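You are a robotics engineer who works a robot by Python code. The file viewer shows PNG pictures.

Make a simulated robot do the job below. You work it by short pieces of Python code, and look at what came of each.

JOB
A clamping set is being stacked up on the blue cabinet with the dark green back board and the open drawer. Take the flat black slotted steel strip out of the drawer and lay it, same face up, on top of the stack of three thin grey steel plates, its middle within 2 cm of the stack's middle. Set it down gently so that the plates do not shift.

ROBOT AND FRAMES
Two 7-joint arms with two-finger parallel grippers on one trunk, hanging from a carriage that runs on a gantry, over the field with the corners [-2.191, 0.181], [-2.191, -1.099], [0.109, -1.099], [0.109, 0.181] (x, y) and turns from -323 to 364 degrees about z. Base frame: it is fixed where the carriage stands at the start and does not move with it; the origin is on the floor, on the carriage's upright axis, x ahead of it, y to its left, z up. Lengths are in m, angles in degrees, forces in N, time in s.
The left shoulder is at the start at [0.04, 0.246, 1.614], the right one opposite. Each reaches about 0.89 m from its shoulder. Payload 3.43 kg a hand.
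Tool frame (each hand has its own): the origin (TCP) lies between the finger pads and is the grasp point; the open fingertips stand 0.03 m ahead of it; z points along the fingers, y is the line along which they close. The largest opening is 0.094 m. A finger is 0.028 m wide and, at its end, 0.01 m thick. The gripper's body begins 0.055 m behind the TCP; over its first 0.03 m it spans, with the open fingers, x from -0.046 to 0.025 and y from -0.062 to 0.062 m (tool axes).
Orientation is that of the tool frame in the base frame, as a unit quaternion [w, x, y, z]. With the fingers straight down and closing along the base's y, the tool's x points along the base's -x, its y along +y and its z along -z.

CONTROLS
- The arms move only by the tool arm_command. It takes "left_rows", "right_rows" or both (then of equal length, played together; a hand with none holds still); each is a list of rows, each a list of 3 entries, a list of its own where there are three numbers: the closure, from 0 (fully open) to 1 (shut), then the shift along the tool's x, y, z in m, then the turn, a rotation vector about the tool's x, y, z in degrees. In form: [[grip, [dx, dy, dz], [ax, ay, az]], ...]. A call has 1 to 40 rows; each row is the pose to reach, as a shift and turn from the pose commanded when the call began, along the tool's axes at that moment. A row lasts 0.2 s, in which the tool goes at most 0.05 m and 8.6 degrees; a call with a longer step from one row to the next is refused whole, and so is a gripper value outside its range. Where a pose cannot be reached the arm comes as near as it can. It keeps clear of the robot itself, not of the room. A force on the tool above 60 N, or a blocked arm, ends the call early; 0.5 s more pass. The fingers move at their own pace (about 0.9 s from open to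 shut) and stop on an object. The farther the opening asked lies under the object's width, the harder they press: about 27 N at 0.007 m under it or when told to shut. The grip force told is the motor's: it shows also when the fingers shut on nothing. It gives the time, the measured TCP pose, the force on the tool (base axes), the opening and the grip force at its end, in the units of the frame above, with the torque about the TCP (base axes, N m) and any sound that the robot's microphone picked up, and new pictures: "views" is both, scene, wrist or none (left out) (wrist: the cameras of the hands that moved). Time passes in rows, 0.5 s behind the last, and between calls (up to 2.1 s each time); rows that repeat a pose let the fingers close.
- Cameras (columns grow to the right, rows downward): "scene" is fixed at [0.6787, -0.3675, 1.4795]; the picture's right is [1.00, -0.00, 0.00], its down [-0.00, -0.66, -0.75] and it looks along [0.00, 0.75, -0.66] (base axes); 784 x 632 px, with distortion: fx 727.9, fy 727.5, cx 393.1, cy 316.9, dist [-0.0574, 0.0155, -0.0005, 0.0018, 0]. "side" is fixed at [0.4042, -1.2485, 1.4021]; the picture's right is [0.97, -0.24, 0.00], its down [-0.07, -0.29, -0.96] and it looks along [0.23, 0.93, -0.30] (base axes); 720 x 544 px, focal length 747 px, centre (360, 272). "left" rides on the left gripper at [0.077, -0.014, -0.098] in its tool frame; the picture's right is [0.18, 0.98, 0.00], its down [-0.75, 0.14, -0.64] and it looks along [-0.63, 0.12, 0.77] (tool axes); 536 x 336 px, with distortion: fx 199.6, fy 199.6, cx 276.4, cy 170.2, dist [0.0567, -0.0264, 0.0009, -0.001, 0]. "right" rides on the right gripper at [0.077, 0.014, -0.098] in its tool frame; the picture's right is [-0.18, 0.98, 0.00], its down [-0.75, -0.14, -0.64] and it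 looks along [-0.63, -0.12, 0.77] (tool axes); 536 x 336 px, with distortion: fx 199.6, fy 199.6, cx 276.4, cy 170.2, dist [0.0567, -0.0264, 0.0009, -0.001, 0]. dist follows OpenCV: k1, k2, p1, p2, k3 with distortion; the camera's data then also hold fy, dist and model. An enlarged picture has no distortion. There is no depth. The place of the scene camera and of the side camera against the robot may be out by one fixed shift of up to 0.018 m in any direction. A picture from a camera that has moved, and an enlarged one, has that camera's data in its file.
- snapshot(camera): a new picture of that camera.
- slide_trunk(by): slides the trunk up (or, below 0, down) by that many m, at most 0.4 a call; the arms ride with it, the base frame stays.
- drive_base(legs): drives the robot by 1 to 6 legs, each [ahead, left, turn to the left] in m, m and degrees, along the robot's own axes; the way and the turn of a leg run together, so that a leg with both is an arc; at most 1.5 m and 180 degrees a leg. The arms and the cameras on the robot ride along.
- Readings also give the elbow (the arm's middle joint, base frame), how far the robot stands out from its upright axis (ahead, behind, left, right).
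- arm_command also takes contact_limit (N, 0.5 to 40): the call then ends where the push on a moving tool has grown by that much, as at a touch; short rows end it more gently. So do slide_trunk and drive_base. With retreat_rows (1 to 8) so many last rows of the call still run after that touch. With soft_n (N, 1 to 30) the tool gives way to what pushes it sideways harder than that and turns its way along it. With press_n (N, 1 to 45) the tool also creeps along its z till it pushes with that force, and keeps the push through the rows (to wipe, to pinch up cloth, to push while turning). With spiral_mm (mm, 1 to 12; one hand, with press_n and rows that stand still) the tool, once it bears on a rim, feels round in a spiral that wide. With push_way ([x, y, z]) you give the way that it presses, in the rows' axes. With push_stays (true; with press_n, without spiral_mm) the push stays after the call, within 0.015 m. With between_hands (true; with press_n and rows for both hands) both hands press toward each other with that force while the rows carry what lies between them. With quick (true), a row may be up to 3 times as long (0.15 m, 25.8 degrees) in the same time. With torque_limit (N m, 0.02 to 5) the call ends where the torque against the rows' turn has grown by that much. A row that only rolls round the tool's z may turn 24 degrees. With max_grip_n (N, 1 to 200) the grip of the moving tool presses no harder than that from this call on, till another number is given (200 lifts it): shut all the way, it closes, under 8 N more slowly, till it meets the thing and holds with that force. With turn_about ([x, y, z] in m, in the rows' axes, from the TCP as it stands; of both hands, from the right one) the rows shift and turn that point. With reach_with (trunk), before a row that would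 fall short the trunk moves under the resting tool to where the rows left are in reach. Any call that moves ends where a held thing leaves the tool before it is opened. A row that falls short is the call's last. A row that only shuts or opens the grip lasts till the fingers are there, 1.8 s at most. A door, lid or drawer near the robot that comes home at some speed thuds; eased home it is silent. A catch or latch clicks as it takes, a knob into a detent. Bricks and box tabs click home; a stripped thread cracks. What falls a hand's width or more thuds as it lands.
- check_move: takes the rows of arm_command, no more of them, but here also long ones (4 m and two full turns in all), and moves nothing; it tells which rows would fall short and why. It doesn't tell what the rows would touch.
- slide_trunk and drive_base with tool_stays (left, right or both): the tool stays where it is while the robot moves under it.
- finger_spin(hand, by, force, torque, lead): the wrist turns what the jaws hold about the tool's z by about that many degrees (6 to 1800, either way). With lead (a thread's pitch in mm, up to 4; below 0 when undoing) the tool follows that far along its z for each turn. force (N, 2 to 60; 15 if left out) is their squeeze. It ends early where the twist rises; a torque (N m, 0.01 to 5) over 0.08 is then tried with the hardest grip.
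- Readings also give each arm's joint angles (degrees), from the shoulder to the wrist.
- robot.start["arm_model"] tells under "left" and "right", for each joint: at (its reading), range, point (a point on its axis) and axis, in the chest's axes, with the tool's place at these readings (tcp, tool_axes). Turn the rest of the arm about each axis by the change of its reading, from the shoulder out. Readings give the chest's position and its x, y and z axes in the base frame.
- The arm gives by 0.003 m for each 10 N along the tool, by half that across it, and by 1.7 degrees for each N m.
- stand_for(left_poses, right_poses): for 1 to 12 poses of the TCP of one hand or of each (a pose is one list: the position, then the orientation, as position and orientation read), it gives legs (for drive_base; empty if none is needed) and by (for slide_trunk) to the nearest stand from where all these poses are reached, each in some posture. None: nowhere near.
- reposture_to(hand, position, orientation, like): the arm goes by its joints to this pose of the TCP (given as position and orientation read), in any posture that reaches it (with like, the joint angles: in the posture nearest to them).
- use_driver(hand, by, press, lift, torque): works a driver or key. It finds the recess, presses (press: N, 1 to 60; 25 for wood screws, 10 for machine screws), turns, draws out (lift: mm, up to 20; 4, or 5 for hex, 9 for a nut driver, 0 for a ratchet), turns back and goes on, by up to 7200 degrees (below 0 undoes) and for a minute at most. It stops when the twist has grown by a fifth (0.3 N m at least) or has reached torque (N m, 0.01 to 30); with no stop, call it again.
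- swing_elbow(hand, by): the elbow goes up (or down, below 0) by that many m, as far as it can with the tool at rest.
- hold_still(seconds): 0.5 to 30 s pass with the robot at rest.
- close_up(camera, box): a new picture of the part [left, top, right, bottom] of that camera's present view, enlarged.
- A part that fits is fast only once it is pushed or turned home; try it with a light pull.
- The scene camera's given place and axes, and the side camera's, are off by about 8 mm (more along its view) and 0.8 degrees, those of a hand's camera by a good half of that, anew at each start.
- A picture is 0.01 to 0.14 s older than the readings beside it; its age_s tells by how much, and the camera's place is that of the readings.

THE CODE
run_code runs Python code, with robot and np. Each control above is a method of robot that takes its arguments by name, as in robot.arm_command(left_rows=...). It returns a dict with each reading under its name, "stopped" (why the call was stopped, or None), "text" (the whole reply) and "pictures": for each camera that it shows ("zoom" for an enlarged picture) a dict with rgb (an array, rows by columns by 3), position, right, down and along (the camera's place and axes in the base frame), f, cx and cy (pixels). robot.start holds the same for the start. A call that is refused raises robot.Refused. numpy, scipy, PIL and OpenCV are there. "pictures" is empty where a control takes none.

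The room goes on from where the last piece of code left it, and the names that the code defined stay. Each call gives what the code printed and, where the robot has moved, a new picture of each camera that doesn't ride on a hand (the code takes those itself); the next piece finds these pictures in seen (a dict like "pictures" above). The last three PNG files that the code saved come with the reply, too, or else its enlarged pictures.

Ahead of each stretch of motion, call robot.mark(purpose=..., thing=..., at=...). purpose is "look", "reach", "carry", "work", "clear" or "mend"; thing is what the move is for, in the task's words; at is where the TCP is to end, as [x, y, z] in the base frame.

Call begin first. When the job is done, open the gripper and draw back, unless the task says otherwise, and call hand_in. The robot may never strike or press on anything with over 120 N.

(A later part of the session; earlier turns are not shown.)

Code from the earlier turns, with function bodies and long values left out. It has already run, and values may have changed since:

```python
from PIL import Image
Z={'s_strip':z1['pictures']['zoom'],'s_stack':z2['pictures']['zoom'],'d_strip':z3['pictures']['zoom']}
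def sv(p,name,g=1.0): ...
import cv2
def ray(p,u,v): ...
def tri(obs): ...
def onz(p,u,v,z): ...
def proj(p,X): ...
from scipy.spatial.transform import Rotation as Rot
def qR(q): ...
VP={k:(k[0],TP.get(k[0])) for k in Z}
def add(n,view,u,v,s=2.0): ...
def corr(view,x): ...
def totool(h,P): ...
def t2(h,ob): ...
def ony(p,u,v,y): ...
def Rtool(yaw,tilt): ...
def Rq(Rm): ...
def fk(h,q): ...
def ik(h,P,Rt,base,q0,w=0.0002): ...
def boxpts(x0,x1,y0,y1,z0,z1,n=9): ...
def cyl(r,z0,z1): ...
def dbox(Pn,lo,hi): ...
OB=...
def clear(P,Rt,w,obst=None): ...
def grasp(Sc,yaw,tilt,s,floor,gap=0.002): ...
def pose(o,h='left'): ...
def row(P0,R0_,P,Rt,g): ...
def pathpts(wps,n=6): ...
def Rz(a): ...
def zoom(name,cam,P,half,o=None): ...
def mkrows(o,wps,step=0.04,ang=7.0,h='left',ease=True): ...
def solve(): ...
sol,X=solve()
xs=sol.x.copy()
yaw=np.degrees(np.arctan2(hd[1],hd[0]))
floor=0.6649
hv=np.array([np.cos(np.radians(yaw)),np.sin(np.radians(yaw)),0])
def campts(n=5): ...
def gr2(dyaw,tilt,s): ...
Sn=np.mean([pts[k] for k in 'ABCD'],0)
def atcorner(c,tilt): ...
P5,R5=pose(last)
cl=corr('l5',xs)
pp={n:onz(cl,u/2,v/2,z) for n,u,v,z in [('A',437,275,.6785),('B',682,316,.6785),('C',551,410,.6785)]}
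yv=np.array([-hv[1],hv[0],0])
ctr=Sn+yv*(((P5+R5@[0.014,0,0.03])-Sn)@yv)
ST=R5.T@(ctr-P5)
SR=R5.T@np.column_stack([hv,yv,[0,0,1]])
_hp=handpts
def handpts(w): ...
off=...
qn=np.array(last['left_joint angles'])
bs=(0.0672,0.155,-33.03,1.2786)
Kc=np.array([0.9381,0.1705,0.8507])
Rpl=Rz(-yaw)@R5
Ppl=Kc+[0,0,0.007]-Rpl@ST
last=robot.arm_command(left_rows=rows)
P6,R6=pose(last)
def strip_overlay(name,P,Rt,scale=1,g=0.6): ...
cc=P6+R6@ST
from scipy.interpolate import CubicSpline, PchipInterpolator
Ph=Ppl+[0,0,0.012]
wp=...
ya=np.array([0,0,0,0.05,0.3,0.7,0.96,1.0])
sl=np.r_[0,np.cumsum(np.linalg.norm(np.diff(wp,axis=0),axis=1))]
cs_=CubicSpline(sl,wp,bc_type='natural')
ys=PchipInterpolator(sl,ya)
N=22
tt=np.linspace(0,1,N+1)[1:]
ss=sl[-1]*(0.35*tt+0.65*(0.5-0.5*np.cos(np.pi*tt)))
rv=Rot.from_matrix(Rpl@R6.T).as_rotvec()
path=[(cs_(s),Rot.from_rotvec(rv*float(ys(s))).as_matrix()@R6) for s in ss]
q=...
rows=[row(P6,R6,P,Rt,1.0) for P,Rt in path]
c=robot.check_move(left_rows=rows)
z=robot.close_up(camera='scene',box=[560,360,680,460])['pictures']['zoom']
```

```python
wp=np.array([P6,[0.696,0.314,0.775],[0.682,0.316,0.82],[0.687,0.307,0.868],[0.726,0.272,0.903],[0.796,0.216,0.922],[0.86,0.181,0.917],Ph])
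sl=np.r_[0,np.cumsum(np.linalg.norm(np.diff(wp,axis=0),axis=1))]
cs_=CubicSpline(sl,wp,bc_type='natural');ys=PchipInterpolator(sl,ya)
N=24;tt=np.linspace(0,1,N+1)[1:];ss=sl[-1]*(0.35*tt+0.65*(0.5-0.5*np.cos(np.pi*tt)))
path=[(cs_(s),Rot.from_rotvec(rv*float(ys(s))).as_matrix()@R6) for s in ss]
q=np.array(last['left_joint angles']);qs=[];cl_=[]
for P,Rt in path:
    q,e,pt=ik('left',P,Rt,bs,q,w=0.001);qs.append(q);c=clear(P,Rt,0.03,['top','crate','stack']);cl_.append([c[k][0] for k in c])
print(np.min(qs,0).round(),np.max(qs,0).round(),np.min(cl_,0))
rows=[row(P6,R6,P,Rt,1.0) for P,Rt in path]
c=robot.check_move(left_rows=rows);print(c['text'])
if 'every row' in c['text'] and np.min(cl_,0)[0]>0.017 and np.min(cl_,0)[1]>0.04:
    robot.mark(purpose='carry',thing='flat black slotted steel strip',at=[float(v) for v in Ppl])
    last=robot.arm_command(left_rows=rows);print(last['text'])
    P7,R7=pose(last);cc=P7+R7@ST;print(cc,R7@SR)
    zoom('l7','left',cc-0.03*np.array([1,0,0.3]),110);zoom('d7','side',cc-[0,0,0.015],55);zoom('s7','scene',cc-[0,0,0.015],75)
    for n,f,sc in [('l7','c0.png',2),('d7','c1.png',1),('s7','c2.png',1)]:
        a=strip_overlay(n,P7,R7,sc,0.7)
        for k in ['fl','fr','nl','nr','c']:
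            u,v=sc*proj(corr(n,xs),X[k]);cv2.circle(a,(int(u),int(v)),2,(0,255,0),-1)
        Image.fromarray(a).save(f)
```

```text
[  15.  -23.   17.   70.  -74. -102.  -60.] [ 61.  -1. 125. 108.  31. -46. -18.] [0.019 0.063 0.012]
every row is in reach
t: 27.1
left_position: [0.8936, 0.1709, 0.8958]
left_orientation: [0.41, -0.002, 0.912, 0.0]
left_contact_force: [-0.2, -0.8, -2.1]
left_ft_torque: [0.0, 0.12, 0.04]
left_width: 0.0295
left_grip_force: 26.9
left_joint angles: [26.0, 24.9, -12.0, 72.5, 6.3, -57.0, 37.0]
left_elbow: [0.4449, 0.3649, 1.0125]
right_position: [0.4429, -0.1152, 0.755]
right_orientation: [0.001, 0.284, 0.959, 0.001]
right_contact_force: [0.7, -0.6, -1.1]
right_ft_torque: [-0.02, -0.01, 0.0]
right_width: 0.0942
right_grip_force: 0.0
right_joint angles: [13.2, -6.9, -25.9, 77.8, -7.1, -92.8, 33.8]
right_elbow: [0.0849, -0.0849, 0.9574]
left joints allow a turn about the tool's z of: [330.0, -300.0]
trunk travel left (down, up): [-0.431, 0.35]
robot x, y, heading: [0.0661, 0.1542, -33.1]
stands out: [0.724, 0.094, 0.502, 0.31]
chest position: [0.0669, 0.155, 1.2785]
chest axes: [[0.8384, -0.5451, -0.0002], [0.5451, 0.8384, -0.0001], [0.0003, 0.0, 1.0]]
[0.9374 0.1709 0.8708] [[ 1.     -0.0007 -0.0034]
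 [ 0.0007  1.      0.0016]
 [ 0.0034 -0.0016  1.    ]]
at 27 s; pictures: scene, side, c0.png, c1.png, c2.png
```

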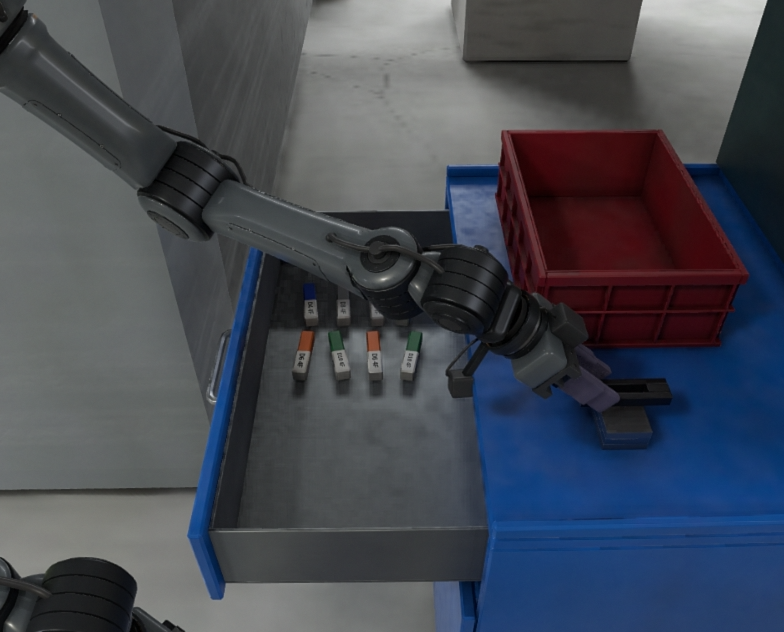

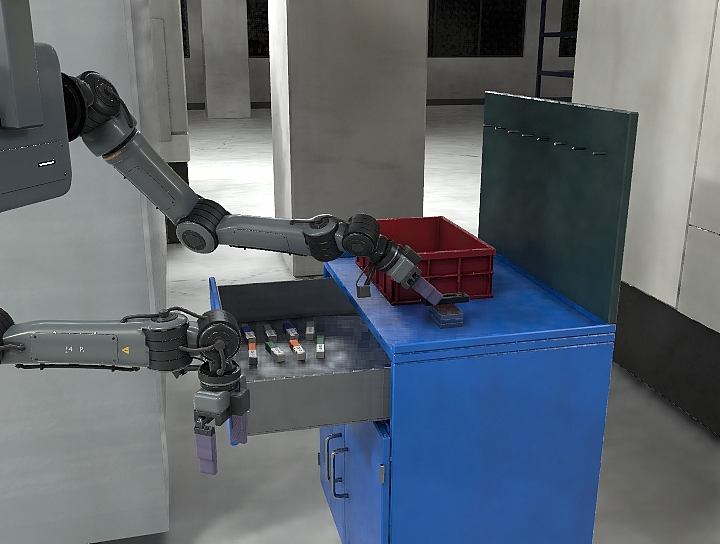

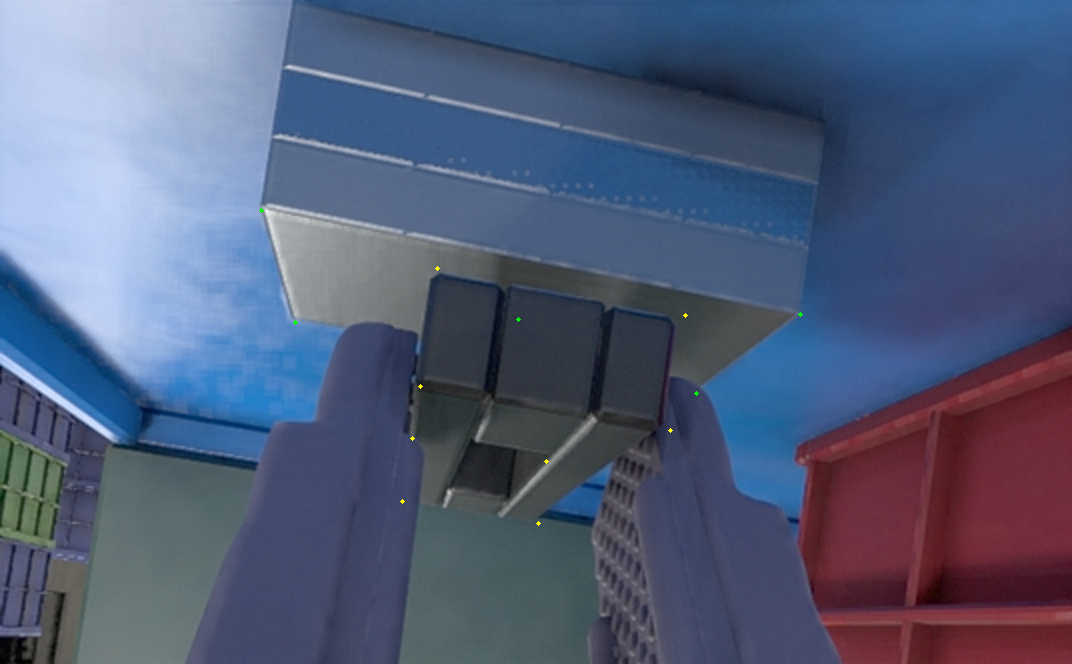

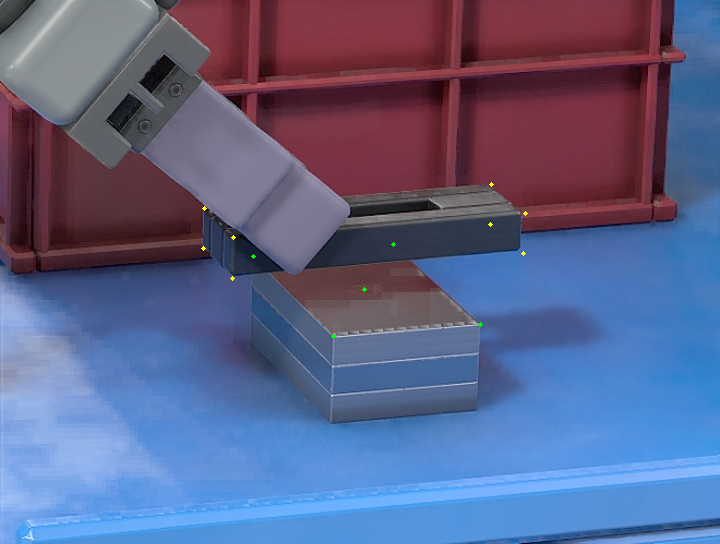

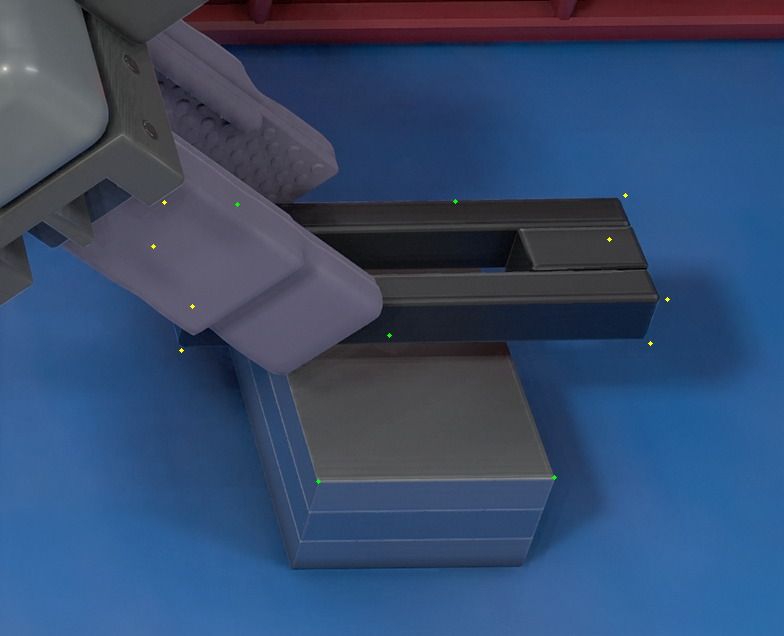

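```python
dzs=[0.004,0.007,0.0095,0.011,0.012,0.0128,0.0136,0.0144,0.0152,0.016]
rows=[row(P7,R7,P7+[0.0015*min(1,(i+1)/3),-0.0003,-dz],R7,1.0) for i,dz in enumerate(dzs)]
robot.mark(purpose='carry',thing='flat black slotted steel strip',at=[float(v) for v in Ppl])
last=robot.arm_command(left_rows=rows,contact_limit=3);print(last['stopped']);print(last['text'])
P8,R8=pose(last);cc=P8+R8@ST;print(cc)
zoom('l8','left',cc-0.03*np.array([1,0,0.3]),110);zoom('d8','side',cc-[0,0,0.01],45);zoom('s8','scene',cc-[0,0,0.01],70)
for n,f,sc in [('l8','c0.png',2),('d8','c1.png',1),('s8','c2.png',1)]:
    a=strip_overlay(n,P8,R8,sc,0.7)
    for k in ['fl','fr','nl','nr']:
        u,v=sc*proj(corr(n,xs),X[k]);cv2.circle(a,(int(u),int(v)),2,(0,255,0),-1)
    Image.fromarray(a).save(f)
```

```text
stopped in row 10 (left hand): the force on the tool changed by as much as was asked; the commanded pose now lies on the row's line, as far along as the tool got
t: 29.5
left_position: [0.8959, 0.1699, 0.8813]
left_orientation: [0.41, -0.002, 0.912, 0.0]
left_contact_force: [0.4, 0.0, -2.7]
left_ft_torque: [-0.02, 0.11, -0.02]
left_width: 0.0295
left_grip_force: 27.5
left_joint angles: [26.2, 24.5, -12.6, 70.2, 6.9, -54.9, 37.1]
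left_elbow: [0.4446, 0.3627, 1.0132]
right_position: [0.4431, -0.1153, 0.7551]
right_orientation: [0.001, 0.284, 0.959, 0.001]
right_contact_force: [-0.4, 0.3, -1.6]
right_ft_torque: [0.01, -0.01, 0.0]
right_width: 0.0942
right_grip_force: 0.0
right_joint angles: [13.2, -6.9, -25.9, 77.8, -7.1, -92.8, 33.8]
right_elbow: [0.0849, -0.0849, 0.9574]
left joints allow a turn about the tool's z of: [330.0, -300.0]
trunk travel left (down, up): [-0.431, 0.35]
robot x, y, heading: [0.0661, 0.1542, -33.1]
stands out: [0.725, 0.094, 0.502, 0.31]
chest position: [0.067, 0.155, 1.2785]
chest axes: [[0.8384, -0.5451, -0.0002], [0.5451, 0.8384, -0.0001], [0.0002, 0.0, 1.0]]
stopped in row 10 (left hand): the force on the tool changed by as much as was asked; the commanded pose now lies on the row's line, as far along as the tool got
[0.9397 0.1699 0.8563]
at 29 s; pictures: scene, side, c0.png, c1.png, c2.png
```

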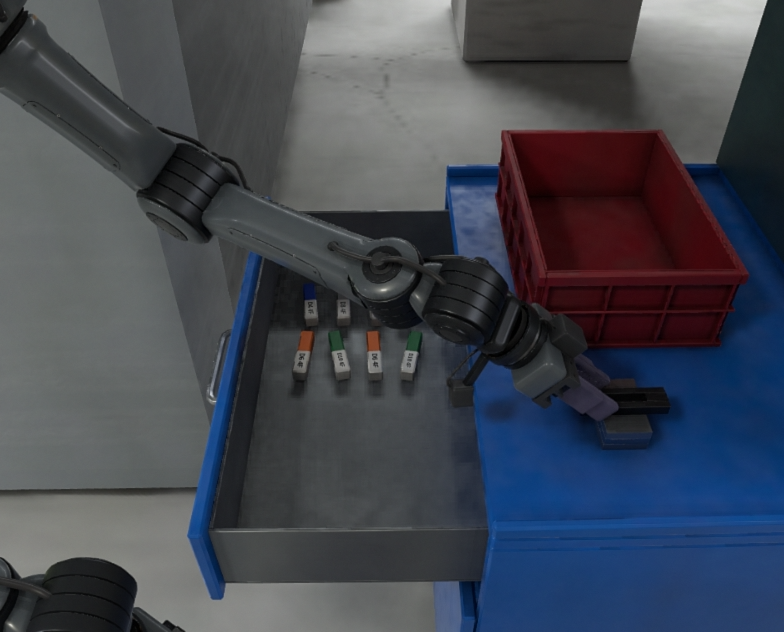

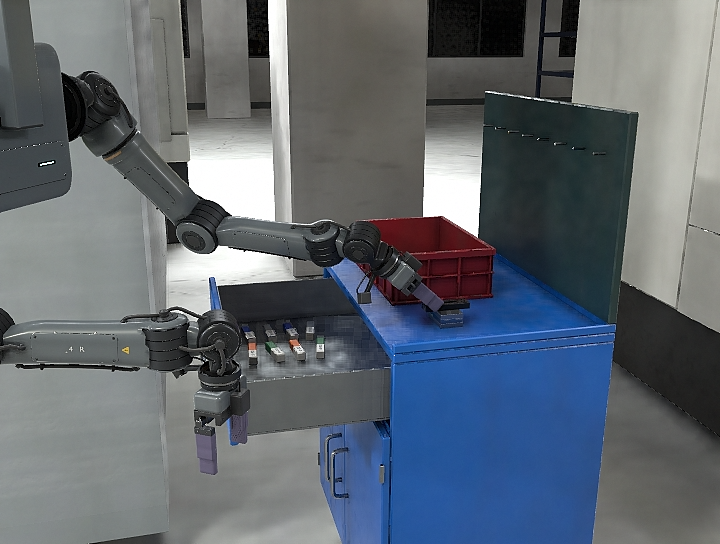

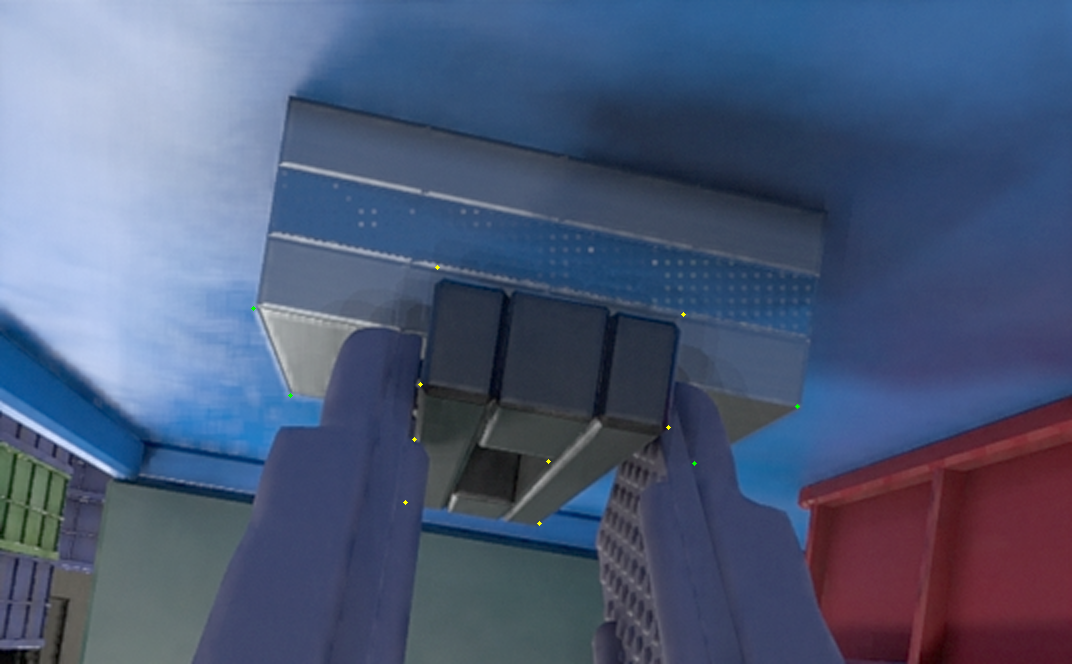

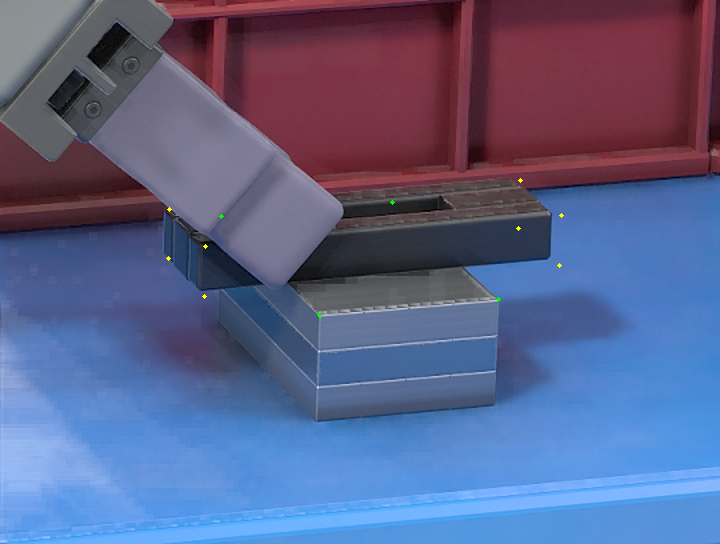

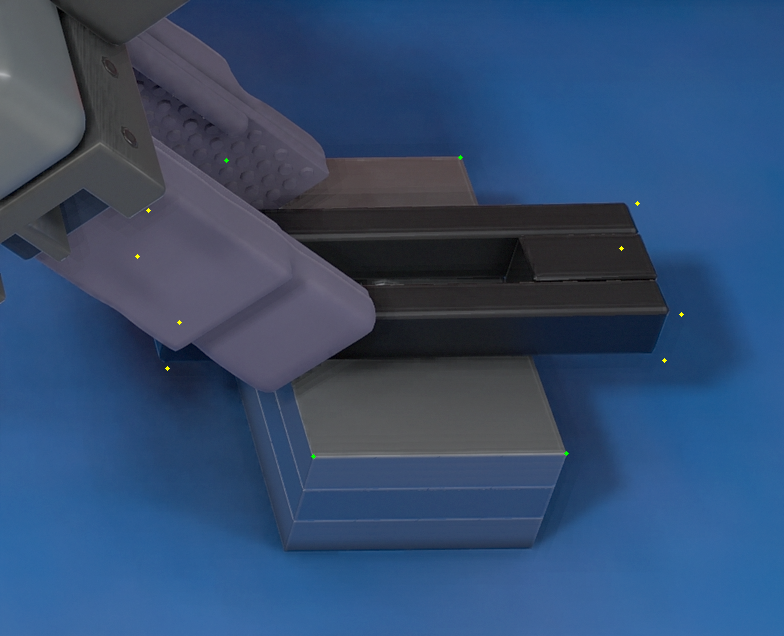

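```python
Pend=P8+[-0.085,0,0.11]
robot.mark(purpose='clear',thing='flat black slotted steel strip',at=[float(v) for v in Pend])
last=robot.arm_command(left_rows=[[0.62,[0,0,0],[0,0,0]],[0.4,[0,0,0],[0,0,0]]]);print(last['left_width'],last['left_contact_force'],last['stopped'])
if last['left_width']>0.045:
    P9,R9=pose(last)
    fr=[0.06,0.18,0.36,0.57,0.77,0.92,1.0]
    rows=[row(P9,R9,P9+(Pend-P9)*f,R9,0.4*(1-f)) for f in fr]
    last=robot.arm_command(left_rows=rows);print(last['text'])
Z['s_end']=robot.close_up(camera='scene',box=[550,355,690,465])['pictures']['zoom'];VP['s_end']=('s',None)
Z['d_end']=robot.close_up(camera='side',box=[405,280,495,345])['pictures']['zoom'];VP['d_end']=('d',None)
for n,f in [('s_end','c0.png'),('d_end','c1.png')]:
    a=(255*(Z[n]['rgb']/255.)**0.7).astype(np.uint8).copy()
    for k in ['fl','fr','nl','nr','nlb','nrb']:
        u,v=proj(corr(n,xs),X[k]);cv2.circle(a,(int(u),int(v)),2,(0,255,0),-1)
    Image.fromarray(a).save(f)
```

```text
0.0566 [-0.1, 0.3, 0.2] None
t: 33.2
left_position: [0.8112, 0.1704, 0.9903]
left_orientation: [0.412, -0.001, 0.911, 0.001]
left_contact_force: [1.1, 0.3, 0.2]
left_ft_torque: [-0.01, 0.0, -0.03]
left_width: 0.0936
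left_grip_force: 0.1
left_joint angles: [17.4, 28.9, -10.5, 101.2, 9.8, -77.3, 35.7]
left_elbow: [0.4215, 0.4078, 1.0003]
right_position: [0.4435, -0.1152, 0.7552]
right_orientation: [0.001, 0.284, 0.959, 0.001]
right_contact_force: [-0.1, 0.4, 0.7]
right_ft_torque: [-0.01, 0.0, -0.03]
right_width: 0.0942
right_grip_force: 0.0
right_joint angles: [13.2, -6.9, -25.9, 77.8, -7.1, -92.8, 33.8]
right_elbow: [0.0849, -0.0849, 0.9574]
left joints allow a turn about the tool's z of: [320.0, -190.0]
trunk travel left (down, up): [-0.431, 0.35]
robot x, y, heading: [0.0661, 0.1542, -33.1]
stands out: [0.672, 0.094, 0.483, 0.31]
chest position: [0.0672, 0.155, 1.2785]
chest axes: [[0.8384, -0.5451, 0.0], [0.5451, 0.8384, 0.0], [0.0, 0.0, 1.0]]
at 33 s; pictures: scene, side, c0.png, c1.png
```

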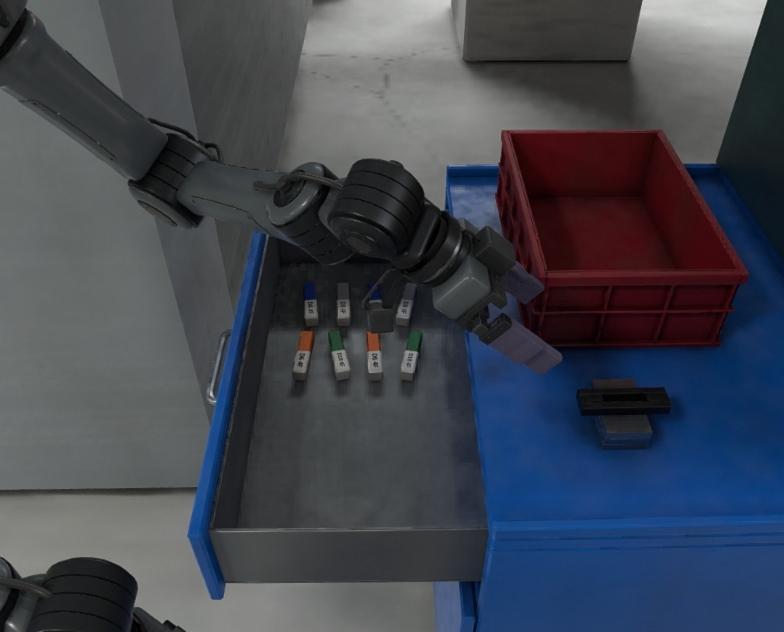

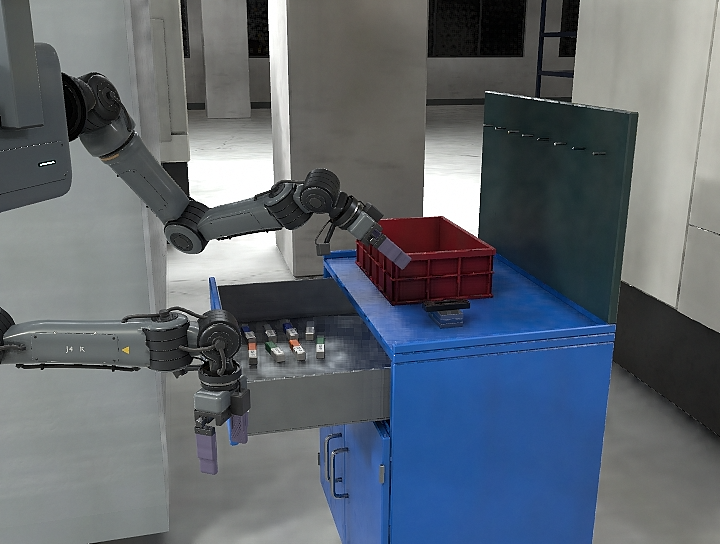

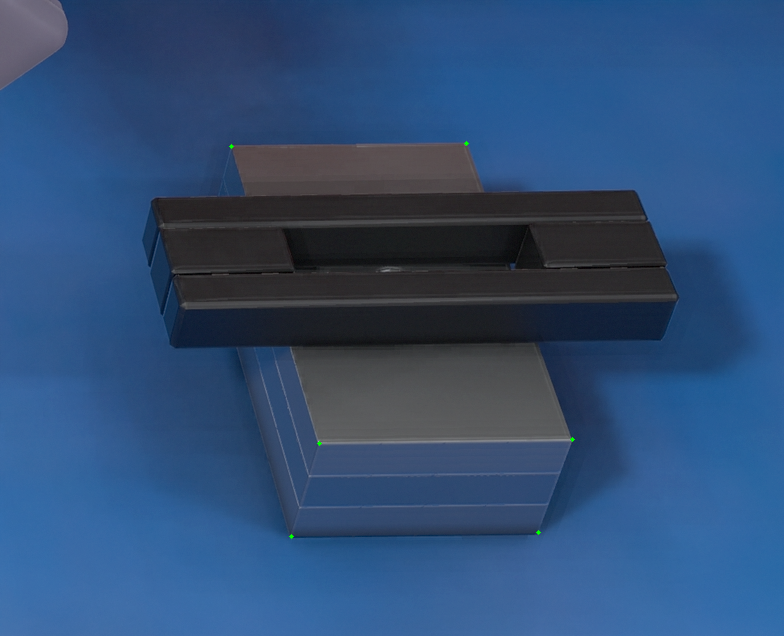

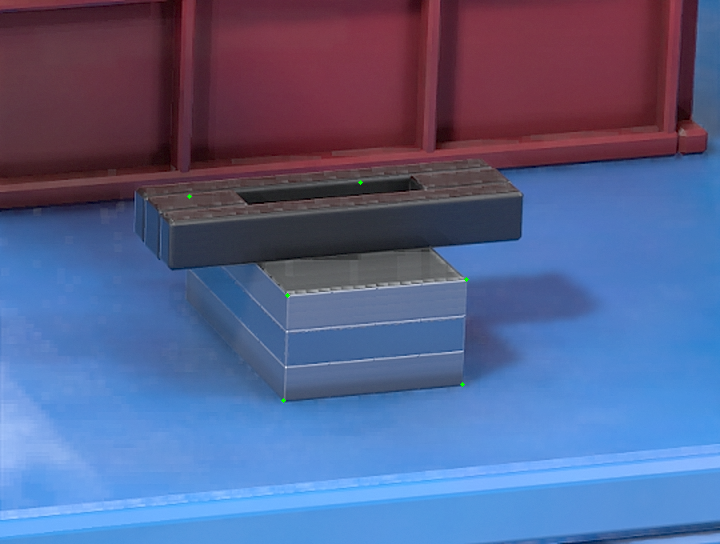

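```python
cs,cd=corr('s_end',xs),corr('d_end',xs)
cn=[tri([(cs,*a),(cd,*b)])[0] for a,b in [((154,198),(136,189)),((636,190),(479,159)),((679,297),(523,194)),((182,305),(170,222))]]
print(np.array(cn),np.mean(cn,0),np.mean(cn,0)-X['c'])
```

```text
[[0.8891 0.1841 0.8637]
 [0.9871 0.1839 0.8645]
 [0.9881 0.1556 0.864 ]
 [0.8887 0.1547 0.8646]] [0.9383 0.1696 0.8642] [ 0.0001 -0.0011  0.0135]
at 33 s; pictures: none, as the robot has not moved
```

Request:
hand_in()

```text
Handed in.
```

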